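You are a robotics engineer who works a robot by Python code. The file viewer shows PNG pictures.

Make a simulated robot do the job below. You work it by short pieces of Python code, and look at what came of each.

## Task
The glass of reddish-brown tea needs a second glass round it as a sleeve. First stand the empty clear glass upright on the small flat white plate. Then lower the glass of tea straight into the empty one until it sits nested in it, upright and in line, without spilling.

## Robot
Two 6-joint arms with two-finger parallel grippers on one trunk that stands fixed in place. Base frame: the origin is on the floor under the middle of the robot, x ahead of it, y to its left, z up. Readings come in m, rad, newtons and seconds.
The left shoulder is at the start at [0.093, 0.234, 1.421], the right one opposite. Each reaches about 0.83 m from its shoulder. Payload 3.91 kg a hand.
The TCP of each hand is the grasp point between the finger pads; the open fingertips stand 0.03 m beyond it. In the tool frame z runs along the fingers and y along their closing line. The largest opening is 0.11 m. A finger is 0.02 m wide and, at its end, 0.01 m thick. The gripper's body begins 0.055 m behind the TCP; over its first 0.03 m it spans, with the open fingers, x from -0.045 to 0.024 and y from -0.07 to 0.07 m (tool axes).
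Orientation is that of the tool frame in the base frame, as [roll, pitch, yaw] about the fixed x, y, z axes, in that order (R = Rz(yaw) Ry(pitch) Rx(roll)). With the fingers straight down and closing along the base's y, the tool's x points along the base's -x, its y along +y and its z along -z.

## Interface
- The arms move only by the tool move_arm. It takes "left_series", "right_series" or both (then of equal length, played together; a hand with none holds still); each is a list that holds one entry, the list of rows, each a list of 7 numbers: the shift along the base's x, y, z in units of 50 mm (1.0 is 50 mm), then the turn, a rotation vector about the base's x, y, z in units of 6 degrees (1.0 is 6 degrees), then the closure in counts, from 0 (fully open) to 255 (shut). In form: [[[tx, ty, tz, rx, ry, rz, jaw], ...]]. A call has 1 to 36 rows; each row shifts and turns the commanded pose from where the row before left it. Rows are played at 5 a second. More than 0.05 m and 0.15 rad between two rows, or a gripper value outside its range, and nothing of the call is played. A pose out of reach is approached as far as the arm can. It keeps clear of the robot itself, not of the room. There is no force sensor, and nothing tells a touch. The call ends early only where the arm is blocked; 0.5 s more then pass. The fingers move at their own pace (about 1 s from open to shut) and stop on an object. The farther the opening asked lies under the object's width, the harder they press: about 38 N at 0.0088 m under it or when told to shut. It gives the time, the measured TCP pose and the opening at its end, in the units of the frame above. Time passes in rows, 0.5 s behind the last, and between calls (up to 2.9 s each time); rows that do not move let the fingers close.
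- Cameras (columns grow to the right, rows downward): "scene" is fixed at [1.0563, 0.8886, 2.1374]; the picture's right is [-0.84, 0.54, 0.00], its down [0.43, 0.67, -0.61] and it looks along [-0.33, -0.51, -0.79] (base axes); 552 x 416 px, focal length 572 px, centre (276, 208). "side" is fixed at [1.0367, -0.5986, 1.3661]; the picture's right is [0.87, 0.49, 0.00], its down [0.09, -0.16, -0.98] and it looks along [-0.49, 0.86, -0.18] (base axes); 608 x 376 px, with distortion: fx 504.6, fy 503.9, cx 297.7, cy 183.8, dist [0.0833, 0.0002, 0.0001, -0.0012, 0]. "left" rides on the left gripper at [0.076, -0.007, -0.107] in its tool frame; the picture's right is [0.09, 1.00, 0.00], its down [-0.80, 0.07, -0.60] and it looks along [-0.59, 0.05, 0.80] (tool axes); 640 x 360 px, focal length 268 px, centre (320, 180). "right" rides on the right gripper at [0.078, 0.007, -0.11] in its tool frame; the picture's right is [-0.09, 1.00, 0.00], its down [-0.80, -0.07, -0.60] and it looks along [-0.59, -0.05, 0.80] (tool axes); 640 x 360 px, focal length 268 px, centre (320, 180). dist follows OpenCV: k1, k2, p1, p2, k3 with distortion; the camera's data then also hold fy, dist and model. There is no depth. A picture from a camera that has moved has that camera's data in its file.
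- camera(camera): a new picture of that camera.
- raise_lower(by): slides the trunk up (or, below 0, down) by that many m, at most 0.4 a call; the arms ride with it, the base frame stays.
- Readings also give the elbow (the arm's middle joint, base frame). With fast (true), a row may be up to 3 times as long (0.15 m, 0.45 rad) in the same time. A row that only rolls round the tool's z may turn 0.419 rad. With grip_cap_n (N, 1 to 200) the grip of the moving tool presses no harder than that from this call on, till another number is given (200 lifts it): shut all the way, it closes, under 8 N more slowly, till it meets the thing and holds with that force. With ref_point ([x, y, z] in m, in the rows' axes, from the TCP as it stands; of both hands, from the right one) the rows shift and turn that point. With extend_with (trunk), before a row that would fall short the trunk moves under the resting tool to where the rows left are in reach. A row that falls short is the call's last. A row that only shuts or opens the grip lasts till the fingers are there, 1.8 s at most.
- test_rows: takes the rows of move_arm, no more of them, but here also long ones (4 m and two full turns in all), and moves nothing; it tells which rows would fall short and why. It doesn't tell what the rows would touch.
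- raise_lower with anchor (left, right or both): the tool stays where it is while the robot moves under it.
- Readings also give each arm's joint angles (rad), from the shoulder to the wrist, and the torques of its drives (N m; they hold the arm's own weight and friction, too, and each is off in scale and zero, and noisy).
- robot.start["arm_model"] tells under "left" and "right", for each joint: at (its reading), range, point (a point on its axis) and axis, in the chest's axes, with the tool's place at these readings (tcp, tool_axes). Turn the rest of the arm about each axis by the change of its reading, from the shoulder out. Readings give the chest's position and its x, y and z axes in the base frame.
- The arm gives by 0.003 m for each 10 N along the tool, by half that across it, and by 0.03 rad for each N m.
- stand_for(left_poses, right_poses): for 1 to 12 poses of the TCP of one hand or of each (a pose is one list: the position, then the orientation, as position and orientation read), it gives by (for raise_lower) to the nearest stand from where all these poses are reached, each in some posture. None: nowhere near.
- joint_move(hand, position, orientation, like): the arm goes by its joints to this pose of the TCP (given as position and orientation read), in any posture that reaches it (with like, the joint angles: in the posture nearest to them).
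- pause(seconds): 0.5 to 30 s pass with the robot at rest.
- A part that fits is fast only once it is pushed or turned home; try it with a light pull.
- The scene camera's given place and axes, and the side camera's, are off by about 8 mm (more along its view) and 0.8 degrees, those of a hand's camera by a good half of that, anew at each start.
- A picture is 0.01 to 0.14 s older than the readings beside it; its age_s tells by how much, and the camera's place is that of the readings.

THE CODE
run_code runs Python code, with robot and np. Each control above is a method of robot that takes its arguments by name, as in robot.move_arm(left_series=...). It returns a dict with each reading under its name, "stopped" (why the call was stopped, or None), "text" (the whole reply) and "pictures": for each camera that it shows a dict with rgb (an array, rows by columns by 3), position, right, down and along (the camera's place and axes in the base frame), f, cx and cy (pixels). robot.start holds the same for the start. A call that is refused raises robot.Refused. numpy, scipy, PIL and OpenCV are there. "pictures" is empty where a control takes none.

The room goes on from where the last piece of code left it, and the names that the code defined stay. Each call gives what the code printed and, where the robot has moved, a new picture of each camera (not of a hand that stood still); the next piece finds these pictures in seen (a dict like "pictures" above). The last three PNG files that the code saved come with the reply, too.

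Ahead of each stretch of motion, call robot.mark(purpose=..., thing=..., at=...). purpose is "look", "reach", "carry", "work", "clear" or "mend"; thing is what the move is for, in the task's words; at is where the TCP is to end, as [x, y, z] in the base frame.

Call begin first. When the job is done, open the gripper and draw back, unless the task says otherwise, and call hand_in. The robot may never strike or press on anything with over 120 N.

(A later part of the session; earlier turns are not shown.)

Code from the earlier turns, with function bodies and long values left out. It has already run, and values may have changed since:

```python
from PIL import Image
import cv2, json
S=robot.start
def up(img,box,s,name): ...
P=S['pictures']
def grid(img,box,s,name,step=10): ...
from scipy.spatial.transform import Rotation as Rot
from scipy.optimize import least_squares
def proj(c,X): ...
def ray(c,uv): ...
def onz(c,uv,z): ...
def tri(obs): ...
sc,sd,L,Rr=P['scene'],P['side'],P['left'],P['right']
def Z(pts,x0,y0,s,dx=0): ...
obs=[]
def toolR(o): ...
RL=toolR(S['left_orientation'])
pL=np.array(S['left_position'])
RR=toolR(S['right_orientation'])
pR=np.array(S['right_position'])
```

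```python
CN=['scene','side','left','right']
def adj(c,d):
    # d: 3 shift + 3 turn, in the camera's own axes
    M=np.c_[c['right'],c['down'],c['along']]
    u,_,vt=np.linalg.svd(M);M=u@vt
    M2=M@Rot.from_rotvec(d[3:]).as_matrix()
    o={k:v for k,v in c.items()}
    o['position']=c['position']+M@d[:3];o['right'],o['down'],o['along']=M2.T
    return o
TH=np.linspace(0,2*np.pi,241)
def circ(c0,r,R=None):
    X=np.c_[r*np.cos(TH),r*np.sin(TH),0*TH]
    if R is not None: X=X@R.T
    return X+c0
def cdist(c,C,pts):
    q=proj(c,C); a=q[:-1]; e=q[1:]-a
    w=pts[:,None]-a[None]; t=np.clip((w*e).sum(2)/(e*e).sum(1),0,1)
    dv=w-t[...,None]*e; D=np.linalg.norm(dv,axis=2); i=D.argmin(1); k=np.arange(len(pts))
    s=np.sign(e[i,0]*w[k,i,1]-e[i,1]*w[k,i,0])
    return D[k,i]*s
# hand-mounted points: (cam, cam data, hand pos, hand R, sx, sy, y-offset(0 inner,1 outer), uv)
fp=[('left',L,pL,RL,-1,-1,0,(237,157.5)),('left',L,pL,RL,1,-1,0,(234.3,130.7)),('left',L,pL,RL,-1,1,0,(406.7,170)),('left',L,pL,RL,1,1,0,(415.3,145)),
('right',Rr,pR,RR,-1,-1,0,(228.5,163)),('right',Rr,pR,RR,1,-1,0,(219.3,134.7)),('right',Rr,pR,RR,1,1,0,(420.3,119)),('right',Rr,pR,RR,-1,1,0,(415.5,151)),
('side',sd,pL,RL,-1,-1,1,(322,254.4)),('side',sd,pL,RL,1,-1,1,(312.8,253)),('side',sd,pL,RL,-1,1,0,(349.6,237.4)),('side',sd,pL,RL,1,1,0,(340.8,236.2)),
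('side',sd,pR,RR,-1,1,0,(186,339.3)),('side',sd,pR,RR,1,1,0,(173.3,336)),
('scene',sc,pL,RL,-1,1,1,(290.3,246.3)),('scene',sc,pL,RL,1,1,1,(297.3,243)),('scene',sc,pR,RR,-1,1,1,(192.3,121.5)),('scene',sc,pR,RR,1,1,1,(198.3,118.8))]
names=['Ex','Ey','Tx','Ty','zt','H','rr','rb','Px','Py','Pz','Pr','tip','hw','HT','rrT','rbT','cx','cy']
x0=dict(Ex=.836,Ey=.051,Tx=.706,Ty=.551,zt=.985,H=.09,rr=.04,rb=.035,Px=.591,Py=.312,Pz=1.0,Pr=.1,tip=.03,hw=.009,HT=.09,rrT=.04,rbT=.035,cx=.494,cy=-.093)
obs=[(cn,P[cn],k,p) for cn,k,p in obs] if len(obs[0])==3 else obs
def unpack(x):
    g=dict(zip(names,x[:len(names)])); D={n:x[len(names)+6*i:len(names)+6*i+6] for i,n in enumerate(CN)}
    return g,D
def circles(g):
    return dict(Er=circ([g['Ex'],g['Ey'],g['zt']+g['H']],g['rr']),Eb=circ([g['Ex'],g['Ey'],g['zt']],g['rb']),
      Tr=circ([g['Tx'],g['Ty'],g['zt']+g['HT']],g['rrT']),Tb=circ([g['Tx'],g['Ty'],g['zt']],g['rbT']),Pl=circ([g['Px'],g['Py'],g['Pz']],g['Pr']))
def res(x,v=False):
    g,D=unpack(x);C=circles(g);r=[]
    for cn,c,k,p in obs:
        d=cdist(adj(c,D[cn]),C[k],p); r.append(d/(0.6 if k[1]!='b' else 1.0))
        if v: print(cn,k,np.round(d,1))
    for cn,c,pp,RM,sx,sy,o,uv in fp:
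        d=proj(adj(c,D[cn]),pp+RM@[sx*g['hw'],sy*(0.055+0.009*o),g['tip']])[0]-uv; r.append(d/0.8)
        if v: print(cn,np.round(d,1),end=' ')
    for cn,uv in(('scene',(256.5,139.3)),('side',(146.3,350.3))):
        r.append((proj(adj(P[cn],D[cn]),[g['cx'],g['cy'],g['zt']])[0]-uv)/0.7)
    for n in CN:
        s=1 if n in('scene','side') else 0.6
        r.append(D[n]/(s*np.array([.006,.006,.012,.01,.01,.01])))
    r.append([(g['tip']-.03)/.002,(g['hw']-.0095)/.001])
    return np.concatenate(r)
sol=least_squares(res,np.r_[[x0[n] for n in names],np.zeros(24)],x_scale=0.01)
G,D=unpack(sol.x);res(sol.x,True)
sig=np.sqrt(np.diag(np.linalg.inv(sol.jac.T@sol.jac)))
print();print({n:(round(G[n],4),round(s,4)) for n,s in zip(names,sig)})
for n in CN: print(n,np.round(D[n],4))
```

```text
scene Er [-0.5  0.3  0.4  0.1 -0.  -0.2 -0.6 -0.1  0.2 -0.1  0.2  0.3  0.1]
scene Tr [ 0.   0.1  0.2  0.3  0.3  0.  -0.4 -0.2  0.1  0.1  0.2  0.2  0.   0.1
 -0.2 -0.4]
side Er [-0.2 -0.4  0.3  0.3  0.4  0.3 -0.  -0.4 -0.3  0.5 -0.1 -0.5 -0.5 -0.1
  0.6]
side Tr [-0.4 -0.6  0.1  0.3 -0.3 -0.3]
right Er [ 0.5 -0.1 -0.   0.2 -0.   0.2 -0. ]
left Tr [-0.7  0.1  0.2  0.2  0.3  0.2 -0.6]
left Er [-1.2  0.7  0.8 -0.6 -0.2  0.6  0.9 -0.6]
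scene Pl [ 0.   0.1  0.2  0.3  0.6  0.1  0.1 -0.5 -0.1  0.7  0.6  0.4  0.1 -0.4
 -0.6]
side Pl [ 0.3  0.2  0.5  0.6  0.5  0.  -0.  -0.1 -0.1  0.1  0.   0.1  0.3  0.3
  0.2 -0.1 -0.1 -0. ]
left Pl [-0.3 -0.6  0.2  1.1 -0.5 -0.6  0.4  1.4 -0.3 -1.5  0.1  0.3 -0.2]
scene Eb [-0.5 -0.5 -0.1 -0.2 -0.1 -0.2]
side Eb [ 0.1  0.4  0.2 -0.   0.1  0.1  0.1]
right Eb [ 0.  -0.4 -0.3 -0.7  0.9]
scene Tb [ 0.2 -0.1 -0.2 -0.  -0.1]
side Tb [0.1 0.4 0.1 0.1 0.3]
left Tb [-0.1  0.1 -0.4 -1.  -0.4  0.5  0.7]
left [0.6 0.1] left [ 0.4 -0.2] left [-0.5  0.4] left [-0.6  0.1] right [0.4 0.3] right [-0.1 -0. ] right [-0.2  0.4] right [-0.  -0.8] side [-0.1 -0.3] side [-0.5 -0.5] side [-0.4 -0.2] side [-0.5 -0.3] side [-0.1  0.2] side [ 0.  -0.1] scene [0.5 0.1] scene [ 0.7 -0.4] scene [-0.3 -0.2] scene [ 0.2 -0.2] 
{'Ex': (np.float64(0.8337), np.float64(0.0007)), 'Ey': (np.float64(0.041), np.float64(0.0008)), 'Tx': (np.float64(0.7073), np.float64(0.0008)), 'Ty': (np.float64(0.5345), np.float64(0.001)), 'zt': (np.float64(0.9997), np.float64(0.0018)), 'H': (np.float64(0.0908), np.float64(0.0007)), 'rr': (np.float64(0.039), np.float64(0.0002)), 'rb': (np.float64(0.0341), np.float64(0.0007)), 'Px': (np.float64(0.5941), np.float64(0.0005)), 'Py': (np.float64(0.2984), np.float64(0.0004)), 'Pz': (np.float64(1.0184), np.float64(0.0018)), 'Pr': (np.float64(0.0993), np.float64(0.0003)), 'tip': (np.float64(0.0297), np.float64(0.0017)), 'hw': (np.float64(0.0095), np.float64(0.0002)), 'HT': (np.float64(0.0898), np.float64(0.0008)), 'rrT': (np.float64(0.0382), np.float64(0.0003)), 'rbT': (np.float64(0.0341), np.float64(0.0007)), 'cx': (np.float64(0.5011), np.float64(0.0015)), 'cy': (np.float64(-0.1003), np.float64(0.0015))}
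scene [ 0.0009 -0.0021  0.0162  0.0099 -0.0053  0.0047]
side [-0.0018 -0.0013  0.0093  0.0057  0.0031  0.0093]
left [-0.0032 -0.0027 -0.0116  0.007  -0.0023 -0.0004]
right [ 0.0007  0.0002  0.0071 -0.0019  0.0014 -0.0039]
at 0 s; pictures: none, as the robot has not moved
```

```python
AM=S['arm_model']['left']
def fk(q,chest=np.array(S['chest position']),CA=np.array(S['chest axes']).T):
    R=np.eye(3);t=np.zeros(3);pts=[]
    for i in range(7):
        p=np.array(AM['point'][i]);a=np.array(AM['axis'][i]);pts.append(R@p+t)
        if np.linalg.norm(a)<.5: continue
        Ri=Rot.from_rotvec(a/np.linalg.norm(a)*(q[i]-AM['at'][i])).as_matrix()
        t=R@(p-Ri@p)+t;R=R@Ri
    return chest+CA@(R@np.array(AM['tcp'])+t),CA@R@np.array(AM['tool_axes']).T,[chest+CA@p for p in pts]
print(fk(S['left_joint angles'])[:2])
def Rtool(th,yaw):
    th=np.radians(th);yaw=np.radians(yaw)
    z=np.array([np.cos(th),0,-np.sin(th)]);y=np.array([0,1,0.]);x=np.cross(y,z)
    return Rot.from_euler('z',yaw).as_matrix()@np.c_[x,y,z]
lo,hi=np.array(AM['range']).T;idx=[0,1,3,4,5,6]
def ik(p,R,dz,q0=None):
    q0=np.array(AM['at'] if q0 is None else q0)
    def f(v):
        q=np.zeros(7);q[idx]=v;pp,RR_,_=fk(q,np.array(S['chest position'])+[0,0,dz])
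        return np.r_[pp-p,0.2*Rot.from_matrix(RR_@R.T).as_rotvec()]
    s=least_squares(f,np.clip(q0[idx],lo[idx]+1e-3,hi[idx]-1e-3),bounds=(lo[idx],hi[idx]));q=np.zeros(7);q[idx]=s.x
    return q,np.linalg.norm(s.fun),fk(q,np.array(S['chest position'])+[0,0,dz])[2]
E=np.array([G['Ex'],G['Ey']]);T=np.array([G['Tx'],G['Ty']]);PL=np.array([G['Px'],G['Py']])
for th in(30,35):
  for dz in(0,-.05,-.1,-.15):
    for nm,c,z,yaw in(('E',E,1.076,-14),('P',PL,1.083,5),('Phi',PL,1.19,5),('T',T,1.076,25)):
        R=Rtool(th,yaw);p=np.r_[c,z]-0.015*R[:,2]
        q,e,pts=ik(p,R,dz);print(th,dz,nm,np.round(q,2),round(e,4),'elbow',np.round(pts[3],2))
```

```text
(array([0.63525286, 0.23600382, 1.12023373]), array([[-1.00004075e+00,  1.07289526e-03,  6.37448181e-03],
       [ 1.06677036e-03,  9.99998981e-01, -9.71631427e-04],
       [-6.37551777e-03, -9.62840243e-04, -1.00004084e+00]]))
30 0 E [ 1.04 -0.09  0.    0.39 -0.01 -0.34  0.09] 0.0 elbow [0.39 0.16 1.25]
30 0 P [ 0.13  0.21  0.    1.89  0.03 -0.98  0.21] 0.0 elbow [0.15 0.31 1.08]
30 0 Phi [ 0.29  0.32  0.    2.1   0.1  -1.34  0.28] 0.0 elbow [0.2  0.34 1.1 ]
30 0 T [ 0.48  0.58  0.    1.13  0.1  -0.68  0.51] 0.0 elbow [0.26 0.41 1.17]
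30 -0.05 E [ 0.99 -0.08  0.    0.67 -0.   -0.57  0.07] 0.0 elbow [0.38 0.16 1.19]
30 -0.05 P [ 0.19  0.25  0.    2.    0.06 -1.15  0.24] 0.0 elbow [0.17 0.32 1.04]
30 -0.05 Phi [ 0.4   0.38  0.    2.16  0.16 -1.5   0.33] 0.0 elbow [0.24 0.36 1.08]
30 -0.05 T [ 0.5   0.63  0.    1.25  0.15 -0.82  0.5 ] 0.0 elbow [0.26 0.43 1.13]
30 -0.1 E [ 1.01 -0.08  0.    0.81  0.01 -0.73  0.07] 0.0 elbow [0.38 0.16 1.14]
30 -0.1 P [ 0.28  0.31  0.    2.09  0.1  -1.32  0.28] 0.0 elbow [0.2  0.34 1.  ]
30 -0.1 Phi [ 0.52  0.45  0.    2.19  0.22 -1.65  0.38] 0.0 elbow [0.28 0.37 1.06]
30 -0.1 T [ 0.53  0.68  0.    1.34  0.2  -0.95  0.49] 0.0 elbow [0.27 0.44 1.1 ]
30 -0.15 E [ 1.05 -0.07  0.    0.9   0.02 -0.86  0.07] 0.0 elbow [0.39 0.17 1.1 ]
30 -0.15 P [ 0.38  0.37  0.    2.15  0.15 -1.48  0.32] 0.0 elbow [0.23 0.36 0.97]
30 -0.15 Phi [ 0.65  0.52  0.    2.2   0.3  -1.78  0.43] 0.0 elbow [0.31 0.39 1.04]
30 -0.15 T [ 0.59  0.73  0.    1.4   0.25 -1.06  0.48] 0.0 elbow [0.28 0.45 1.07]
35 0 E [ 1.11 -0.08  0.    0.31  0.03 -0.41  0.08] 0.0 elbow [0.4  0.16 1.27]
35 0 P [ 0.17  0.22  0.    1.9   0.06 -1.11  0.21] 0.0 elbow [0.16 0.31 1.08]
35 0 Phi [ 0.34  0.34  0.    2.08  0.14 -1.46  0.29] 0.0 elbow [0.22 0.34 1.11]
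35 0 T [ 0.52  0.59  0.    1.11  0.18 -0.78  0.45] 0.0 elbow [0.27 0.42 1.18]
35 -0.05 E [ 1.05 -0.08  0.    0.61  0.02 -0.65  0.07] 0.0 elbow [0.39 0.16 1.2 ]
35 -0.05 P [ 0.24  0.27  0.    2.    0.09 -1.28  0.24] 0.0 elbow [0.19 0.33 1.04]
35 -0.05 Phi [ 0.45  0.4   0.    2.13  0.2  -1.61  0.34] 0.0 elbow [0.26 0.36 1.09]
35 -0.05 T [ 0.54  0.64  0.    1.22  0.22 -0.92  0.45] 0.0 elbow [0.27 0.43 1.14]
35 -0.1 E [ 1.06 -0.07  0.    0.76  0.03 -0.81  0.07] 0.0 elbow [0.39 0.16 1.16]
35 -0.1 P [ 0.33  0.33  0.    2.07  0.14 -1.44  0.28] 0.0 elbow [0.22 0.34 1.01]
35 -0.1 Phi [ 0.57  0.47  0.    2.16  0.28 -1.75  0.39] 0.0 elbow [0.29 0.38 1.07]
35 -0.1 T [ 0.58  0.69  0.    1.31  0.27 -1.04  0.45] 0.0 elbow [0.28 0.44 1.11]
35 -0.15 E [ 1.1  -0.06  0.    0.84  0.05 -0.94  0.08] 0.0 elbow [0.4  0.16 1.12]
35 -0.15 P [ 0.43  0.39  0.    2.13  0.19 -1.59  0.33] 0.0 elbow [0.25 0.36 0.98]
35 -0.15 Phi [ 0.7   0.53  0.    2.16  0.36 -1.87  0.44] 0.0 elbow [0.32 0.39 1.06]
35 -0.15 T [ 0.63  0.74  0.    1.36  0.31 -1.15  0.44] 0.0 elbow [0.29 0.45 1.08]
at 0 s; pictures: none, as the robot has not moved
```

```python
from scipy.spatial.transform import Slerp
from scipy.interpolate import CubicSpline
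cmd=dict(p=np.array([0.6405,0.2348,1.116]),R=Rtool(90,0),jaw=0)
def mkrows(ps,Rs,jaws,p0=None,R0=None):
    p=cmd['p'] if p0 is None else p0;R=cmd['R'] if R0 is None else R0;rows=[]
    for a,B,j in zip(ps,Rs,jaws):
        rows.append([*((a-p)/0.05),*(np.degrees(Rot.from_matrix(B@R.T).as_rotvec())/6),j]);p,R=a,B
    return [[float(v) for v in r] for r in rows]
def ease(n): 
    t=np.arange(1,n+1)/n;return t*t*(3-2*t)
def bez(ctrl,s):
    c=[np.array(x,float)[None].repeat(len(s),0) for x in ctrl]
    while len(c)>1: c=[a*(1-s[:,None])+b*s[:,None] for a,b in zip(c[:-1],c[1:])]
    return c[0]
def slerp(R0,R1,s): return list(Slerp([0,1],Rot.from_matrix([R0,R1]))(np.clip(s,0,1)).as_matrix())
log=[]
def go(ps,Rs,jaws,**kw):
    if np.isscalar(jaws): jaws=[jaws]*len(ps)
    r=robot.move_arm(left_series=[mkrows(ps,Rs,jaws)],**kw)
    cmd.update(p=np.array(ps[-1]),R=Rs[-1],jaw=jaws[-1]);log.append(r)
    Rm=toolR(r['left_orientation'])
    print('stopped',r['stopped'],'t',r['time_s'],'pos',r['left_position'],'err mm',np.round(1000*(np.array(r['left_position'])-cmd['p']),1),'rot err deg',np.round(np.degrees(Rot.from_matrix(Rm@cmd['R'].T).as_rotvec()),2),'w',r['left_grip_width'])
    print(' q',r['left_joint angles'],'tau',r['left_joint torques'],'chest',r['chest position'])
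    return r
def test(ps,Rs):
    print(robot.test_rows(left_series=[mkrows(ps,Rs,[cmd['jaw']]*len(ps))])['text'])
THETA=30;YE=-14;OFF=0.012
RE=Rtool(THETA,YE);hE=np.array([np.cos(np.radians(YE)),np.sin(np.radians(YE)),0])
gE=np.r_[E,1.074]-OFF*RE[:,2]
pre=gE-0.085*hE
s=ease(13)
ps=bez([cmd['p'],[0.66,0.16,1.116],pre-0.05*hE+[0,0,0.003],pre],s);Rs=slerp(cmd['R'],RE,s)
print(gE,pre);print(np.round(mkrows(ps,Rs,[0]*13),2))
test(list(ps)+[gE,gE+[0,0,.05]],Rs+[RE,RE])
```

```text
[0.82359026 0.04350995 1.08      ] [0.74111512 0.06407331 1.08      ]
[[ 0.02 -0.08 -0.   -0.02 -0.17 -0.04  0.  ]
 [ 0.06 -0.21 -0.01 -0.06 -0.47 -0.1   0.  ]
 [ 0.09 -0.32 -0.03 -0.09 -0.71 -0.15  0.  ]
 [ 0.13 -0.41 -0.05 -0.11 -0.9  -0.19  0.  ]
 [ 0.17 -0.46 -0.08 -0.13 -1.04 -0.22  0.  ]
 [ 0.2  -0.47 -0.11 -0.14 -1.12 -0.24  0.  ]
 [ 0.23 -0.44 -0.12 -0.14 -1.15 -0.24  0.  ]
 [ 0.25 -0.37 -0.11 -0.14 -1.12 -0.24  0.  ]
 [ 0.25 -0.29 -0.09 -0.13 -1.04 -0.22  0.  ]
 [ 0.23 -0.19 -0.06 -0.11 -0.9  -0.19  0.  ]
 [ 0.19 -0.11 -0.04 -0.09 -0.71 -0.15  0.  ]
 [ 0.13 -0.05 -0.01 -0.06 -0.47 -0.1   0.  ]
 [ 0.05 -0.01 -0.   -0.02 -0.17 -0.04  0.  ]]
every row is in reach
at 0 s; pictures: scene, side
```

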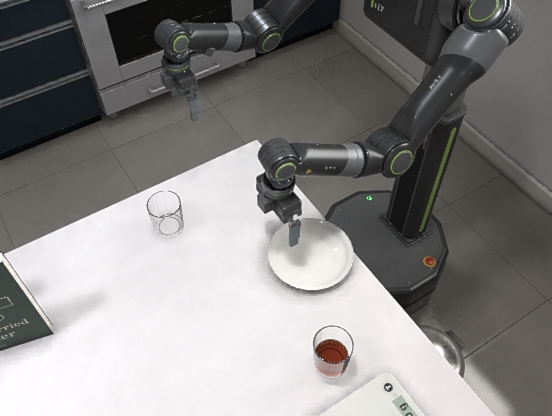

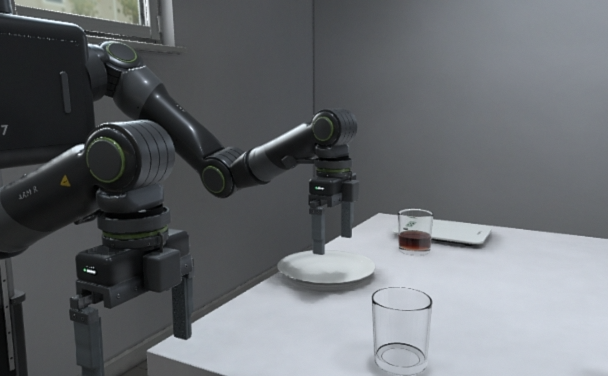

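```python
robot.mark(purpose="reach",thing="empty clear glass",at=[float(v) for v in gE])
r=go(ps,Rs,0)
```

```text
stopped None t 3.7 pos [0.741, 0.0643, 1.0802] err mm [-0.1  0.2  0.2] rot err deg [ 0.21  0.08 -0.09] w 0.1101
 q [0.618, -0.145, 0.0, 1.171, -0.031, -0.719, -0.054] tau [16.01, -2.06, -2.28, 7.3, 0.21, 0.87, -0.15] chest [0.0077, -0.0011, 1.4146]
at 4 s; pictures: scene, left, side
```

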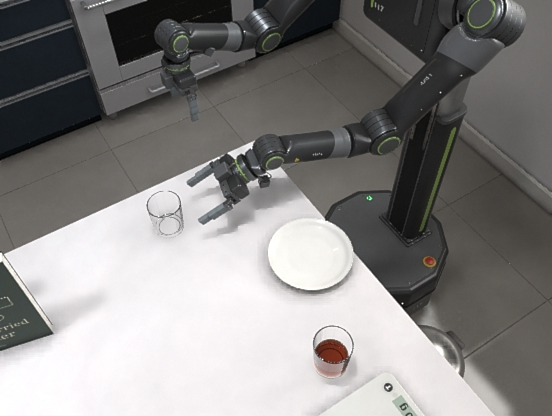

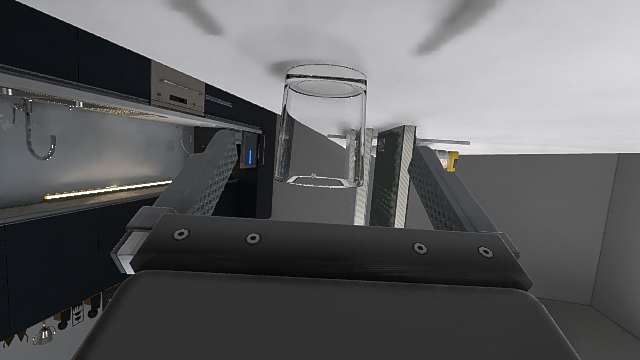

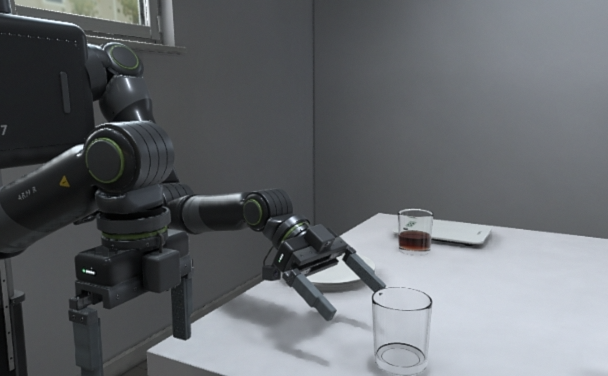

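```python
V1={k:v for k,v in seen.items()};r1=r
def overlay(c,curves,box,s,name=None,pts=None):
    im=grid(c['rgb'],box,s,None,10 if s>3 else 20)
    cols=[(0,255,0),(0,200,255),(255,255,0),(255,0,255)]
    for i,C in enumerate(curves):
        q=(proj(c,C)+0.5-box[:2])*s
        for a in q[::2]: cv2.circle(im,(int(a[0]),int(a[1])),1,cols[i%4],-1)
    if name: Image.fromarray(im).save(name)
    return im
C=circles(G)
a=overlay(adj(V1['left'],D['left']),[C['Er'],C['Eb']],(255,50,385,200),6)
b=grid(V1['left']['rgb'],(255,50,385,200),6,None)
Image.fromarray(np.hstack([a,b])).save('a.png')
grid(V1['side']['rgb'],(250,200,400,330),7,'b.png')
grid(V1['scene']['rgb'],(175,140,365,300),6,'c.png')
```

```text
at 4 s; pictures: a.png, b.png, c.png
```

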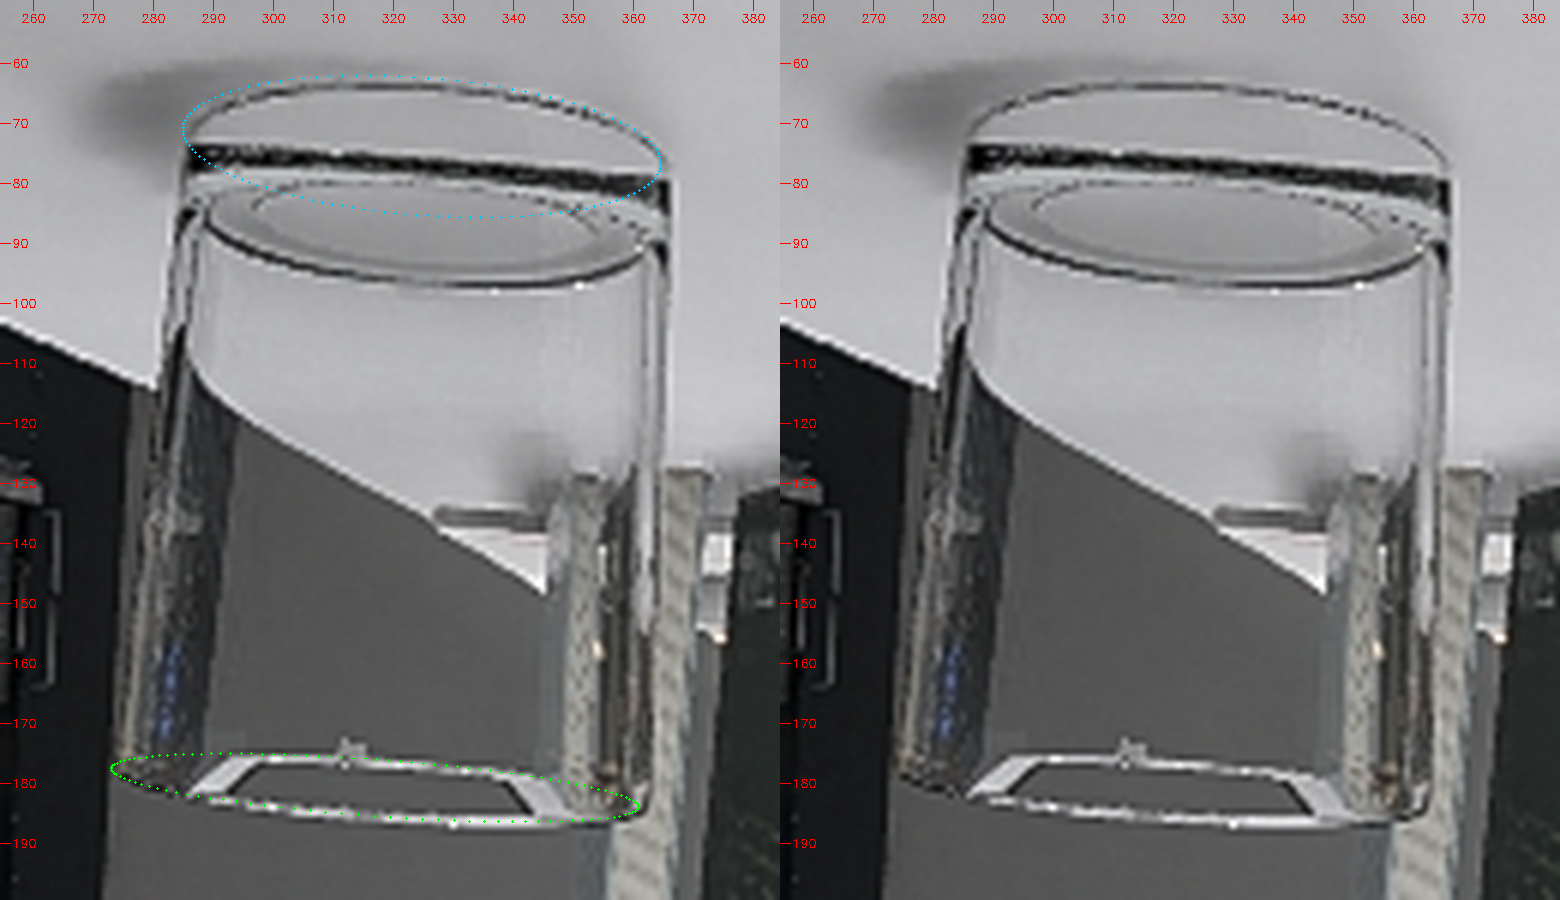

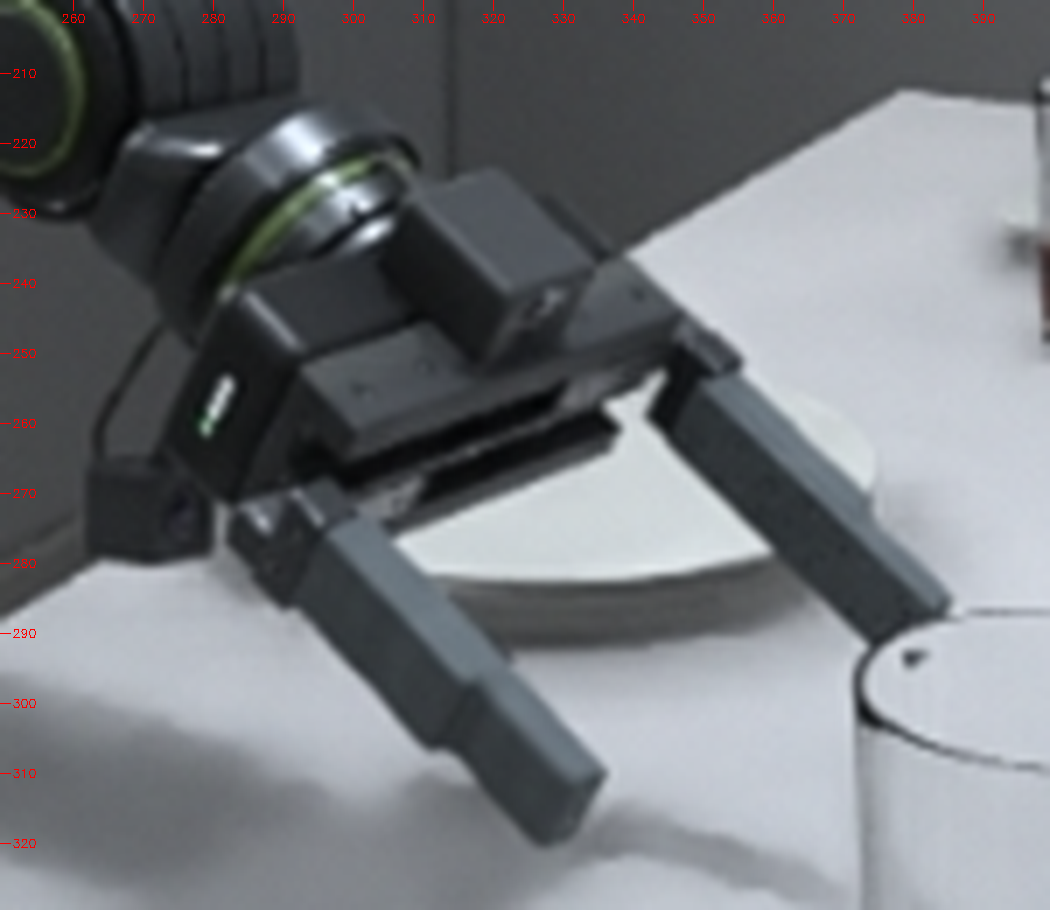

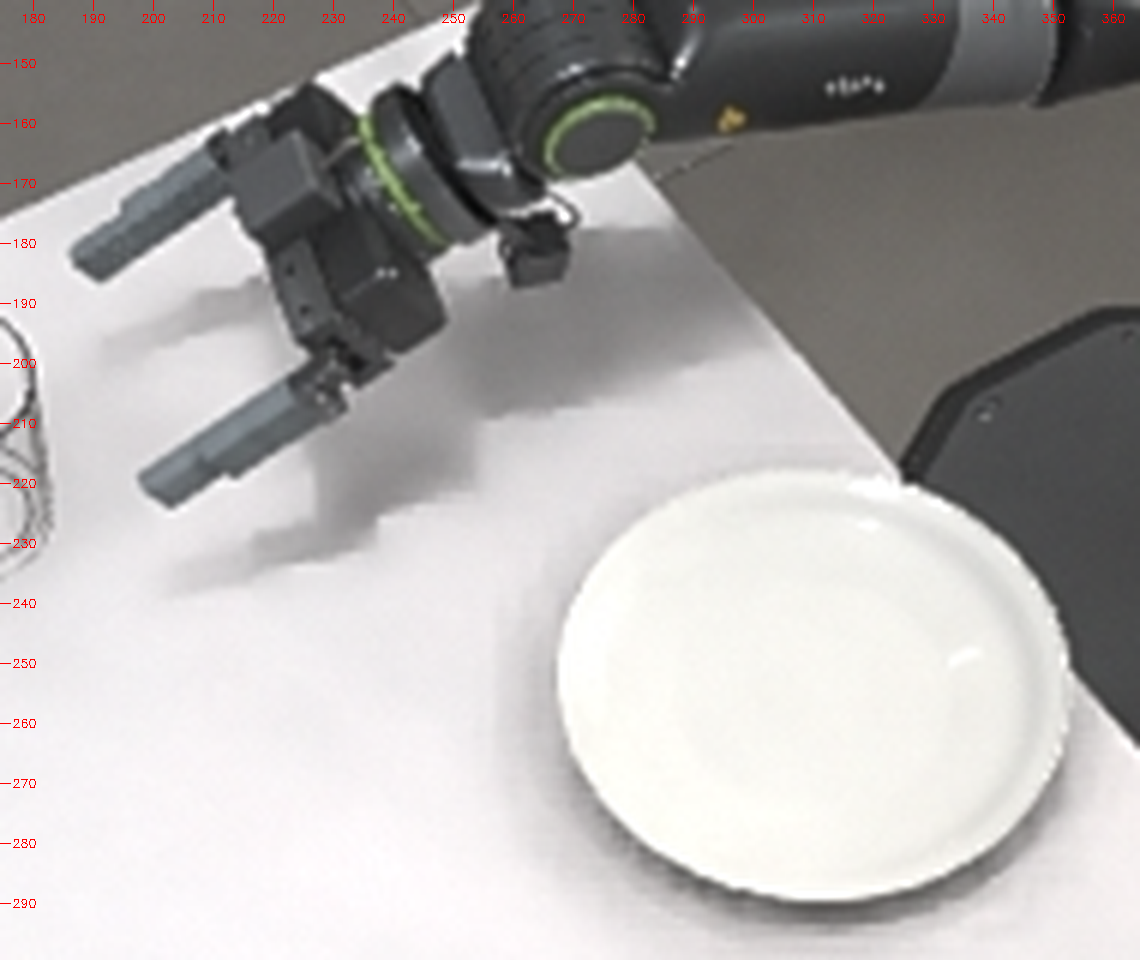

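```python
nE=np.array([-hE[1],hE[0],0])
gE=gE+0.0005*nE
s=ease(6)
ps=list(bez([cmd['p'],gE],s))+[gE,gE]
r=go(ps,[RE]*8,[0,0,0,10,20,30,30,255],grip_cap_n=25)
```

```text
stopped None t 7.2 pos [0.8264, 0.043, 1.0797] err mm [ 2.7 -1.  -0.3] rot err deg [ 0.09 -0.07  0.11] w 0.0775
 q [1.018, -0.087, 0.0, 0.443, -0.017, -0.361, 0.093] tau [20.1, 0.6, -2.7, 7.67, 0.12, 0.71, -0.11] chest [0.008, -0.0012, 1.4146]
at 7 s; pictures: scene, left, side
```

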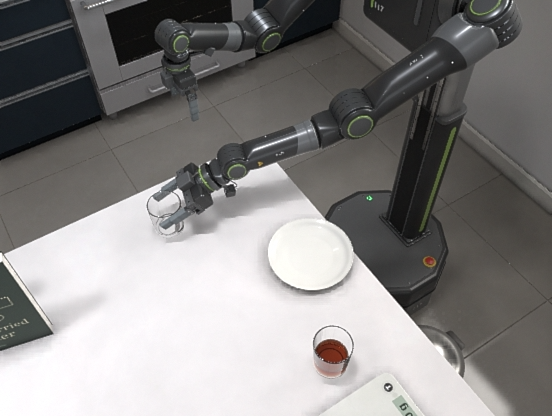

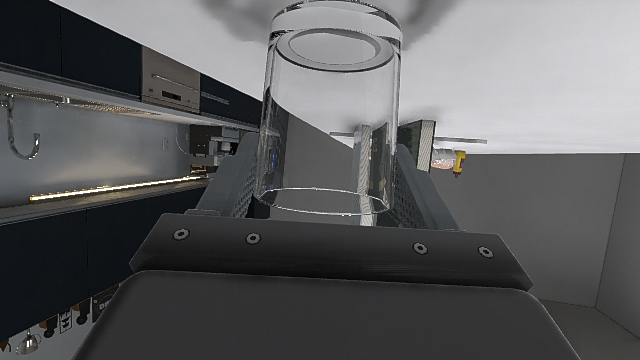

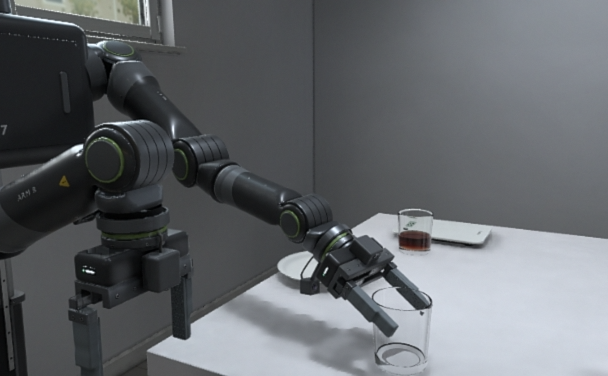

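```python
V2=dict(seen);r2=r
def camtool(c,r):
    RM=toolR(r['left_orientation']);return np.round(RM.T@(c['position']-np.array(r['left_position'])),4)
print(camtool(L,S),camtool(V1['left'],r1),camtool(V2['left'],r2))
print('vs cmd',RE.T@(V1['left']['position']-pre),RE.T@(V2['left']['position']-gE))
for rr in (S,r1,r2): print(fk(rr['left_joint angles'])[0]-rr['left_position'])
a=overlay(adj(V2['left'],D['left']),[C['Er'],C['Eb']],(230,0,430,230),5,'a.png')
a=overlay(adj(V2['side'],D['side']),[C['Er'],C['Eb']],(340,266,450,376),7)
b=overlay(adj(V2['scene'],D['scene']),[C['Er'],C['Eb']],(135,170,212,247),10)
Image.fromarray(np.hstack([a,b])).save('b.png')
```

```text
[ 0.0754 -0.0065 -0.1091] [ 0.076  -0.0056 -0.1085] [ 0.0775 -0.0061 -0.1096]
vs cmd [ 0.07570394 -0.00520569 -0.10892308] [ 0.07639428 -0.00663347 -0.10691877]
[-0.00494714  0.00120382  0.00453373]
[-0.00639226  0.0012699   0.00400662]
[-0.00673867  0.00232295  0.00552806]
at 7 s; pictures: a.png, b.png
```

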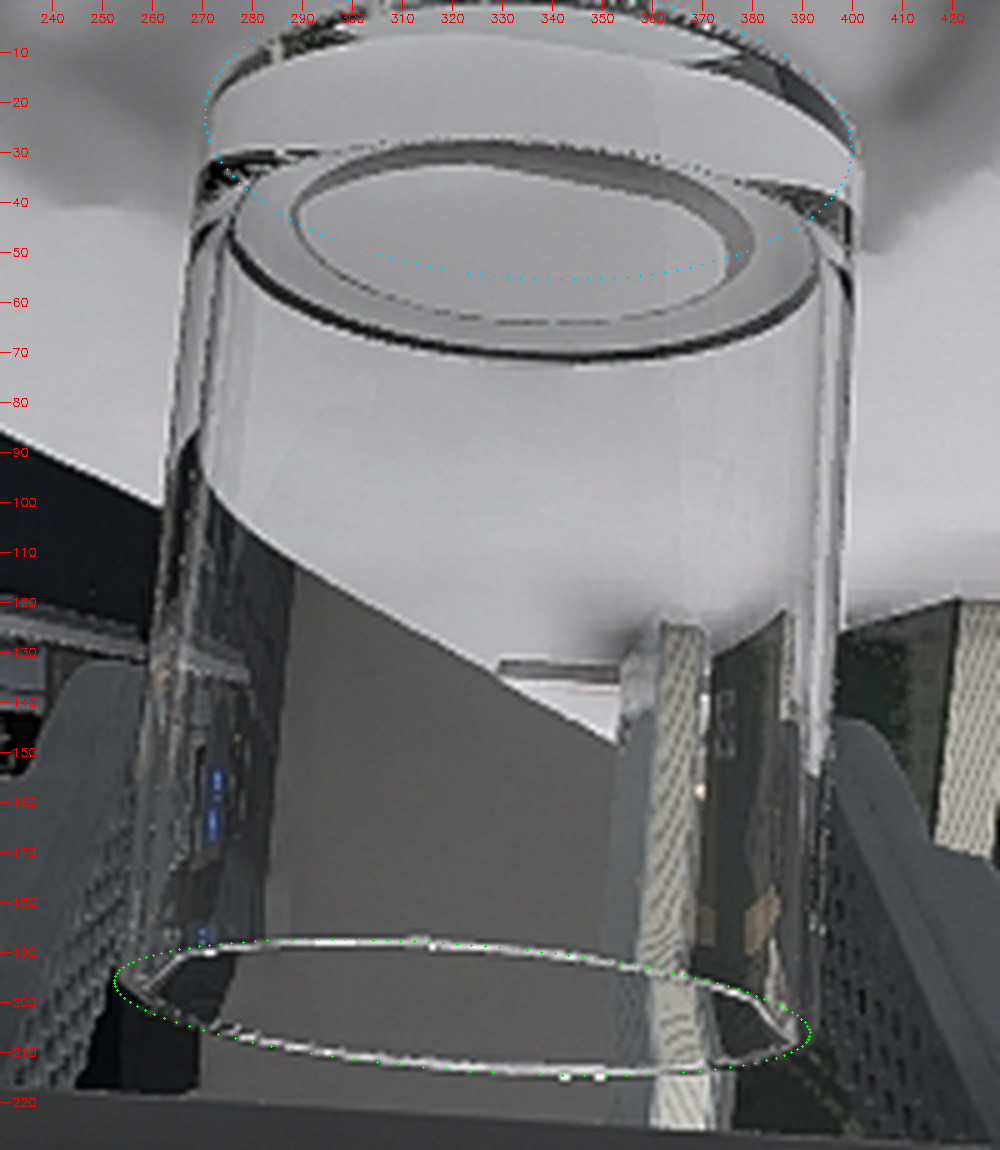

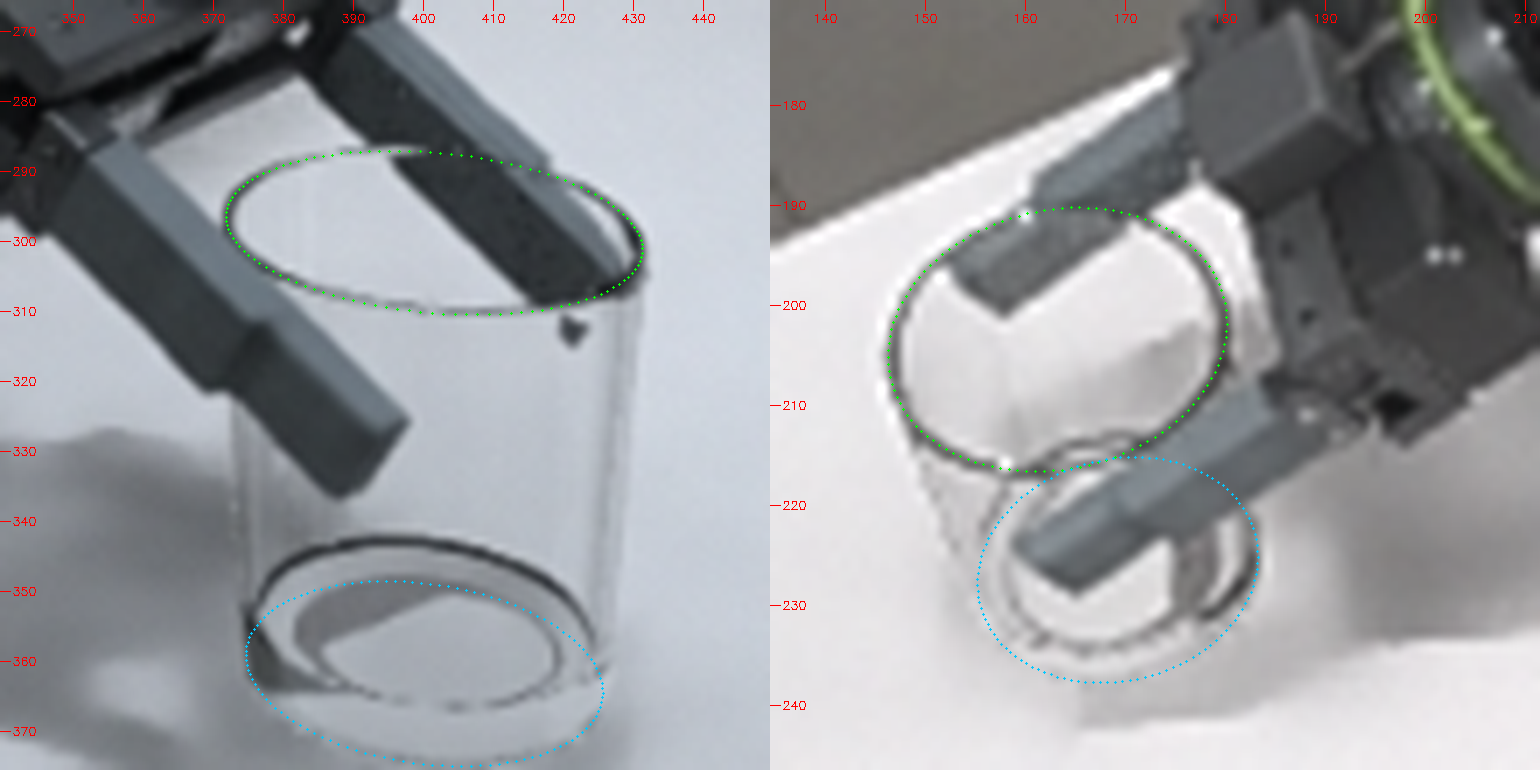

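```python
inE=RE.T@(np.r_[E,1.0]-gE)   # base centre of the glass in the tool frame
YP=10;RP=Rtool(THETA,YP)
def tcp_for(base,R,inh): return np.array(base)-R@inh
def arc(a,b,up0,up1,n,hold=None):
    s=ease(n)
    a=np.array(a);b=np.array(b)
    return bez([a,a+[0,0,up0*0.6],a+[0,0,up0],b+[0,0,up1],b+[0,0,up1*0.6],b],s),s
b1=np.r_[PL,1.017]
bs,s=arc(np.r_[E,1.0],b1,0.07,0.055,17)
u=np.clip(np.linalg.norm(bs[:,:2]-E,axis=1)/np.linalg.norm(PL-E),0,1)
Rs=[Rtool(THETA,YE+(YP-YE)*k) for k in u]
ps=[tcp_for(b,R,inE) for b,R in zip(bs,Rs)]
print(np.round(bs,3));print(np.round(np.linalg.norm(np.array(mkrows(ps,Rs,[255]*17))[:,:3],axis=1),2))
```

```text
[[0.834 0.041 1.002]
 [0.834 0.041 1.008]
 [0.832 0.042 1.016]
 [0.828 0.047 1.026]
 [0.818 0.058 1.037]
 [0.799 0.078 1.046]
 [0.77  0.109 1.054]
 [0.734 0.149 1.058]
 [0.694 0.191 1.059]
 [0.658 0.23  1.057]
 [0.629 0.261 1.053]
 [0.61  0.282 1.046]
 [0.599 0.293 1.038]
 [0.595 0.297 1.03 ]
 [0.594 0.298 1.023]
 [0.594 0.298 1.019]
 [0.594 0.298 1.017]]
[0.04 0.11 0.17 0.23 0.36 0.59 0.86 1.07 1.15 1.06 0.85 0.57 0.34 0.2
 0.14 0.09 0.03]
at 7 s; pictures: none, as the robot has not moved
```

```python
def along(ctrl,n,prof=ease):
    t=np.linspace(0,1,600);c=bez(ctrl,t);l=np.r_[0,np.cumsum(np.linalg.norm(np.diff(c,axis=0),axis=1))]
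    s=prof(n)*l[-1]
    return np.c_[[np.interp(s,l,c[:,k]) for k in range(3)]].T
def mj(n):
    t=np.arange(1,n+1)/n;return t**3*(10-15*t+6*t*t)
a=np.r_[E,1.0]
bs=along([a,a+[0,0,.04],a+[0,0,.07],b1+[0,0,.055],b1+[0,0,.035],b1],16)
u=np.clip(np.linalg.norm(bs[:,:2]-E,axis=1)/np.linalg.norm(PL-E),0,1)
Rs=[Rtool(THETA,YE+(YP-YE)*k) for k in u]
ps=[tcp_for(b,R,inE) for b,R in zip(bs,Rs)]
print(np.round(bs,3));m=np.linalg.norm(np.array(mkrows(ps,Rs,[255]*16))[:,:3],axis=1);print(np.round(m,2))
assert m.max()<0.95
robot.mark(purpose="carry",thing="empty clear glass",at=[float(v) for v in tcp_for(np.r_[PL,1.007],RP,inE)])
r=go(ps,Rs,255)
```

```text
[[0.834 0.041 1.004]
 [0.832 0.043 1.017]
 [0.824 0.052 1.031]
 [0.808 0.069 1.042]
 [0.788 0.09  1.049]
 [0.766 0.114 1.054]
 [0.741 0.14  1.057]
 [0.716 0.167 1.059]
 [0.691 0.194 1.06 ]
 [0.666 0.221 1.059]
 [0.644 0.245 1.056]
 [0.624 0.267 1.052]
 [0.607 0.285 1.045]
 [0.596 0.296 1.033]
 [0.594 0.298 1.021]
 [0.594 0.298 1.017]]
[0.09 0.25 0.38 0.5  0.6  0.67 0.71 0.73 0.73 0.71 0.66 0.59 0.5  0.38
 0.25 0.09]
stopped None t 11.4 pos [0.5834, 0.2974, 1.0987] err mm [-0.3  0.3  1.7] rot err deg [ 0.    0.42 -0.04] w 0.0775
 q [0.141, 0.168, 0.0, 1.93, -0.086, -1.051, 0.279] tau [10.86, 1.81, -2.78, 7.97, -0.26, 1.17, -0.19] chest [0.0063, 0.0001, 1.4149]
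at 11 s; pictures: scene, left, side
```

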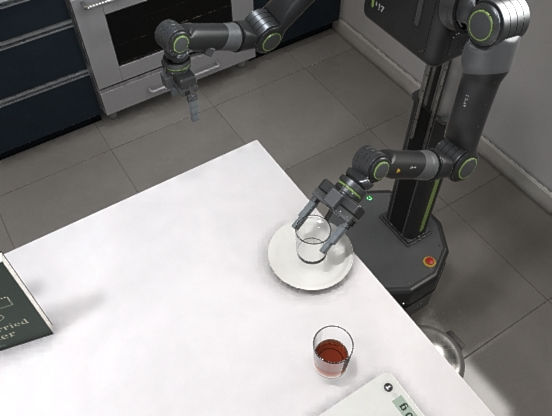

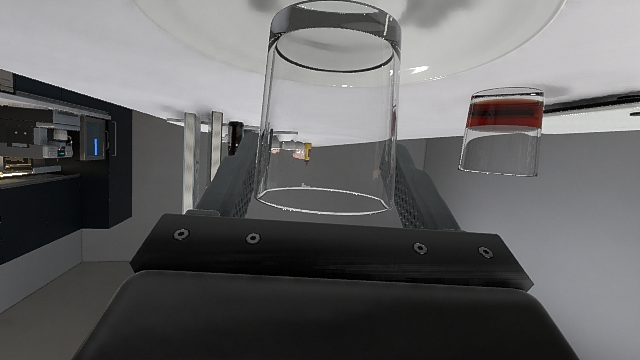

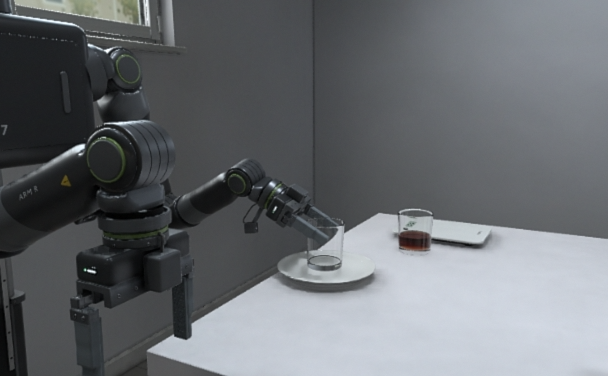

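```python
V3=dict(seen);r3=r
print('vs cmd',RP.T@(V3['left']['position']-cmd['p']))
def enh(img,lo_,hi_): return np.clip((img.astype(float)-lo_)*255/(hi_-lo_),0,255).astype(np.uint8)
Cg=[circ(b1+[0,0,G['H']],G['rr']),circ(b1,G['rb']),C['Pl'],C['Tr'],C['Tb']]
overlay(adj(V3['left'],D['left']),Cg,(110,0,590,230),3,'a.png')
c=dict(adj(V3['side'],D['side']));c['rgb']=enh(c['rgb'],100,235)
a=overlay(c,Cg[:3],(270,205,385,300),7);b=grid(c['rgb'],(270,205,385,300),7,None)
Image.fromarray(np.hstack([a,b])).save('b.png')
c=dict(adj(V3['scene'],D['scene']));c['rgb']=enh(c['rgb'],150,255)
a=overlay(c,Cg[:3],(260,200,360,300),8);b=grid(c['rgb'],(260,200,360,300),8,None)
Image.fromarray(np.hstack([a,b])).save('c.png')
```

```text
vs cmd [ 0.0758292  -0.00582934 -0.11034003]
at 11 s; pictures: a.png, b.png, c.png
```

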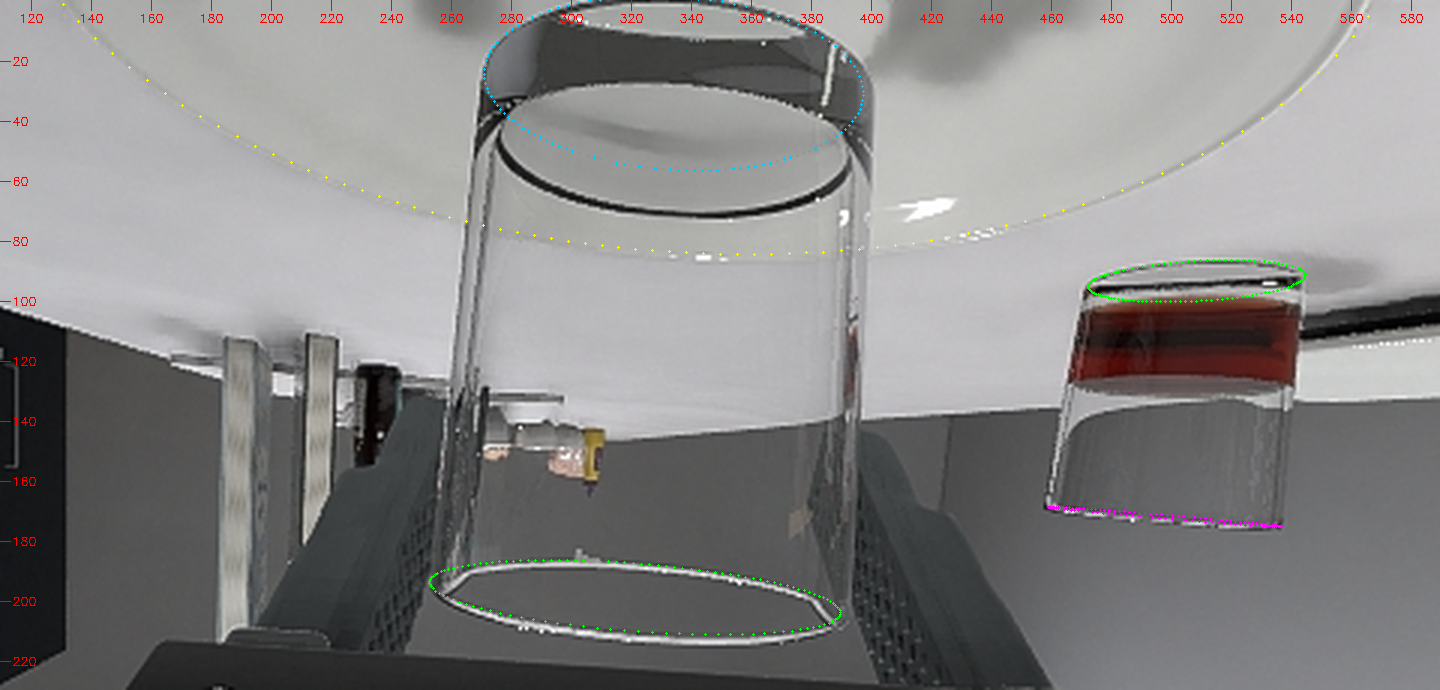

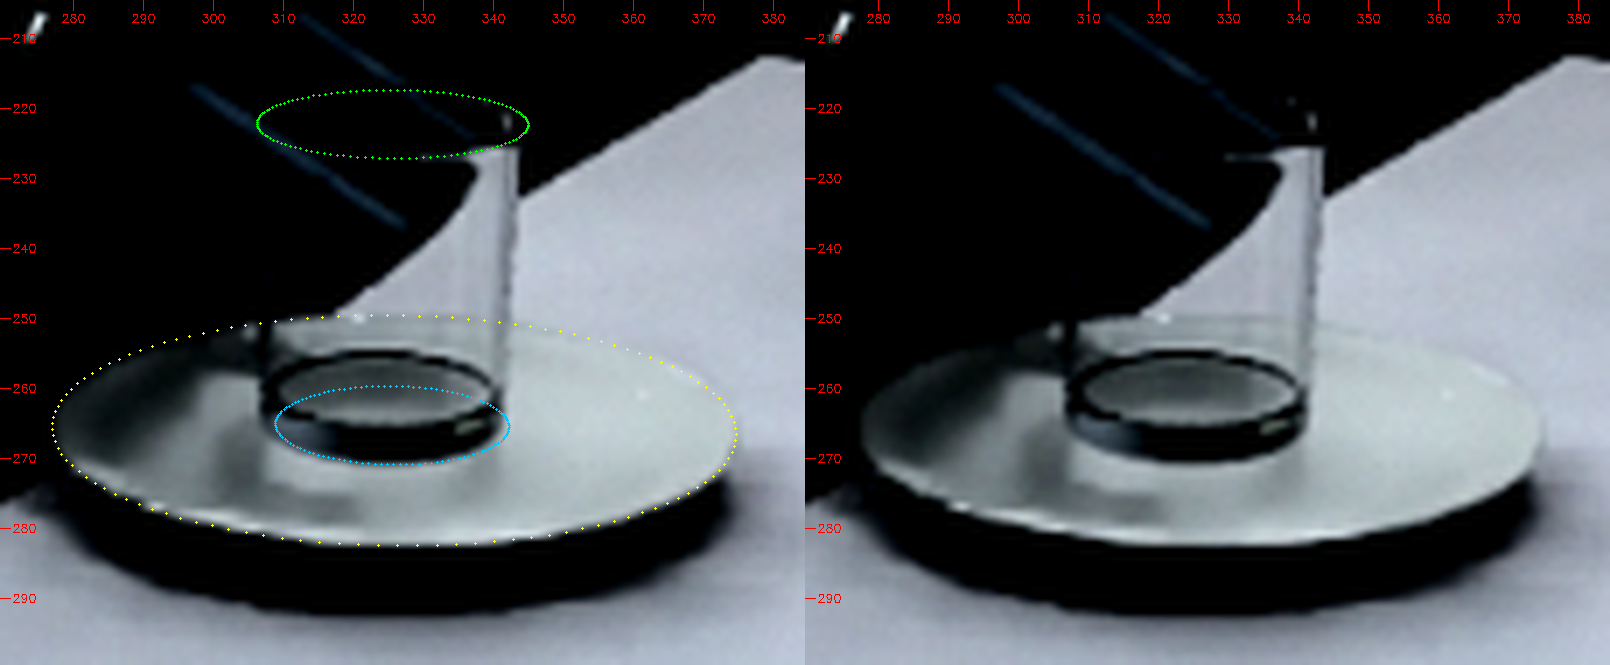

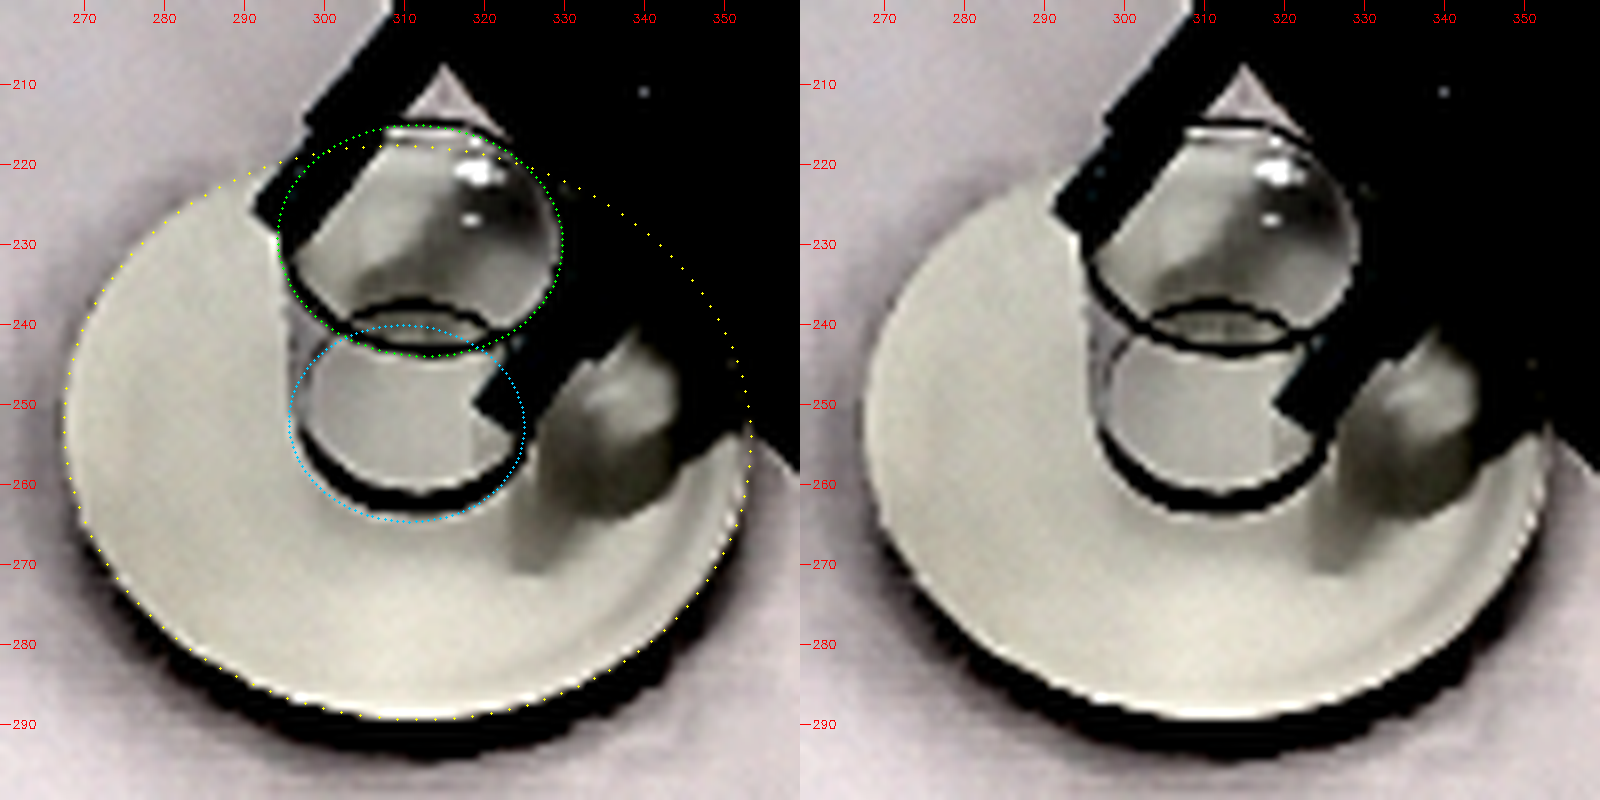

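```python
def ortho(c,z,ctr,half,n=500,lo_=None,hi_=None):
    xs=np.linspace(-half,half,n);X,Y=np.meshgrid(xs,xs)
    W=np.c_[ctr[0]+X.ravel(),ctr[1]-Y.ravel(),np.full(n*n,z)]
    q=proj(c,W).reshape(n,n,2).astype(np.float32)
    im=cv2.remap(c['rgb'],q[...,0],q[...,1],cv2.INTER_CUBIC)
    return enh(im,lo_,hi_) if lo_ is not None else im
rows=[]
for z in(1.002,1.010):
    ims=[ortho(adj(V3['left'],D['left']),z,PL,.11,440,100,200),ortho(adj(V3['scene'],D['scene']),z,PL,.11,440,150,255),ortho(adj(V3['side'],D['side']),z,PL,.11,440,120,235)]
    for im in ims:
        for k in range(20,440,40): im[k,::4]=(255,0,0);im[::4,k]=(255,0,0)
    rows.append(np.hstack(ims))
Image.fromarray(np.vstack(rows)).save('a.png')
rows=[]
for z in(1.002,1.010):
    ims=[ortho(adj(P['left'],D['left']),z,PL,.11,440,90,200),ortho(adj(P['scene'],D['scene']),z,PL,.11,440,130,255),ortho(adj(P['side'],D['side']),z,PL,.11,440,120,235)]
    for im in ims:
        for k in range(20,440,40): im[k,::4]=(255,0,0);im[::4,k]=(255,0,0)
    rows.append(np.hstack(ims))
Image.fromarray(np.vstack(rows)).save('b.png')
```

```text
at 11 s; pictures: a.png, b.png
```

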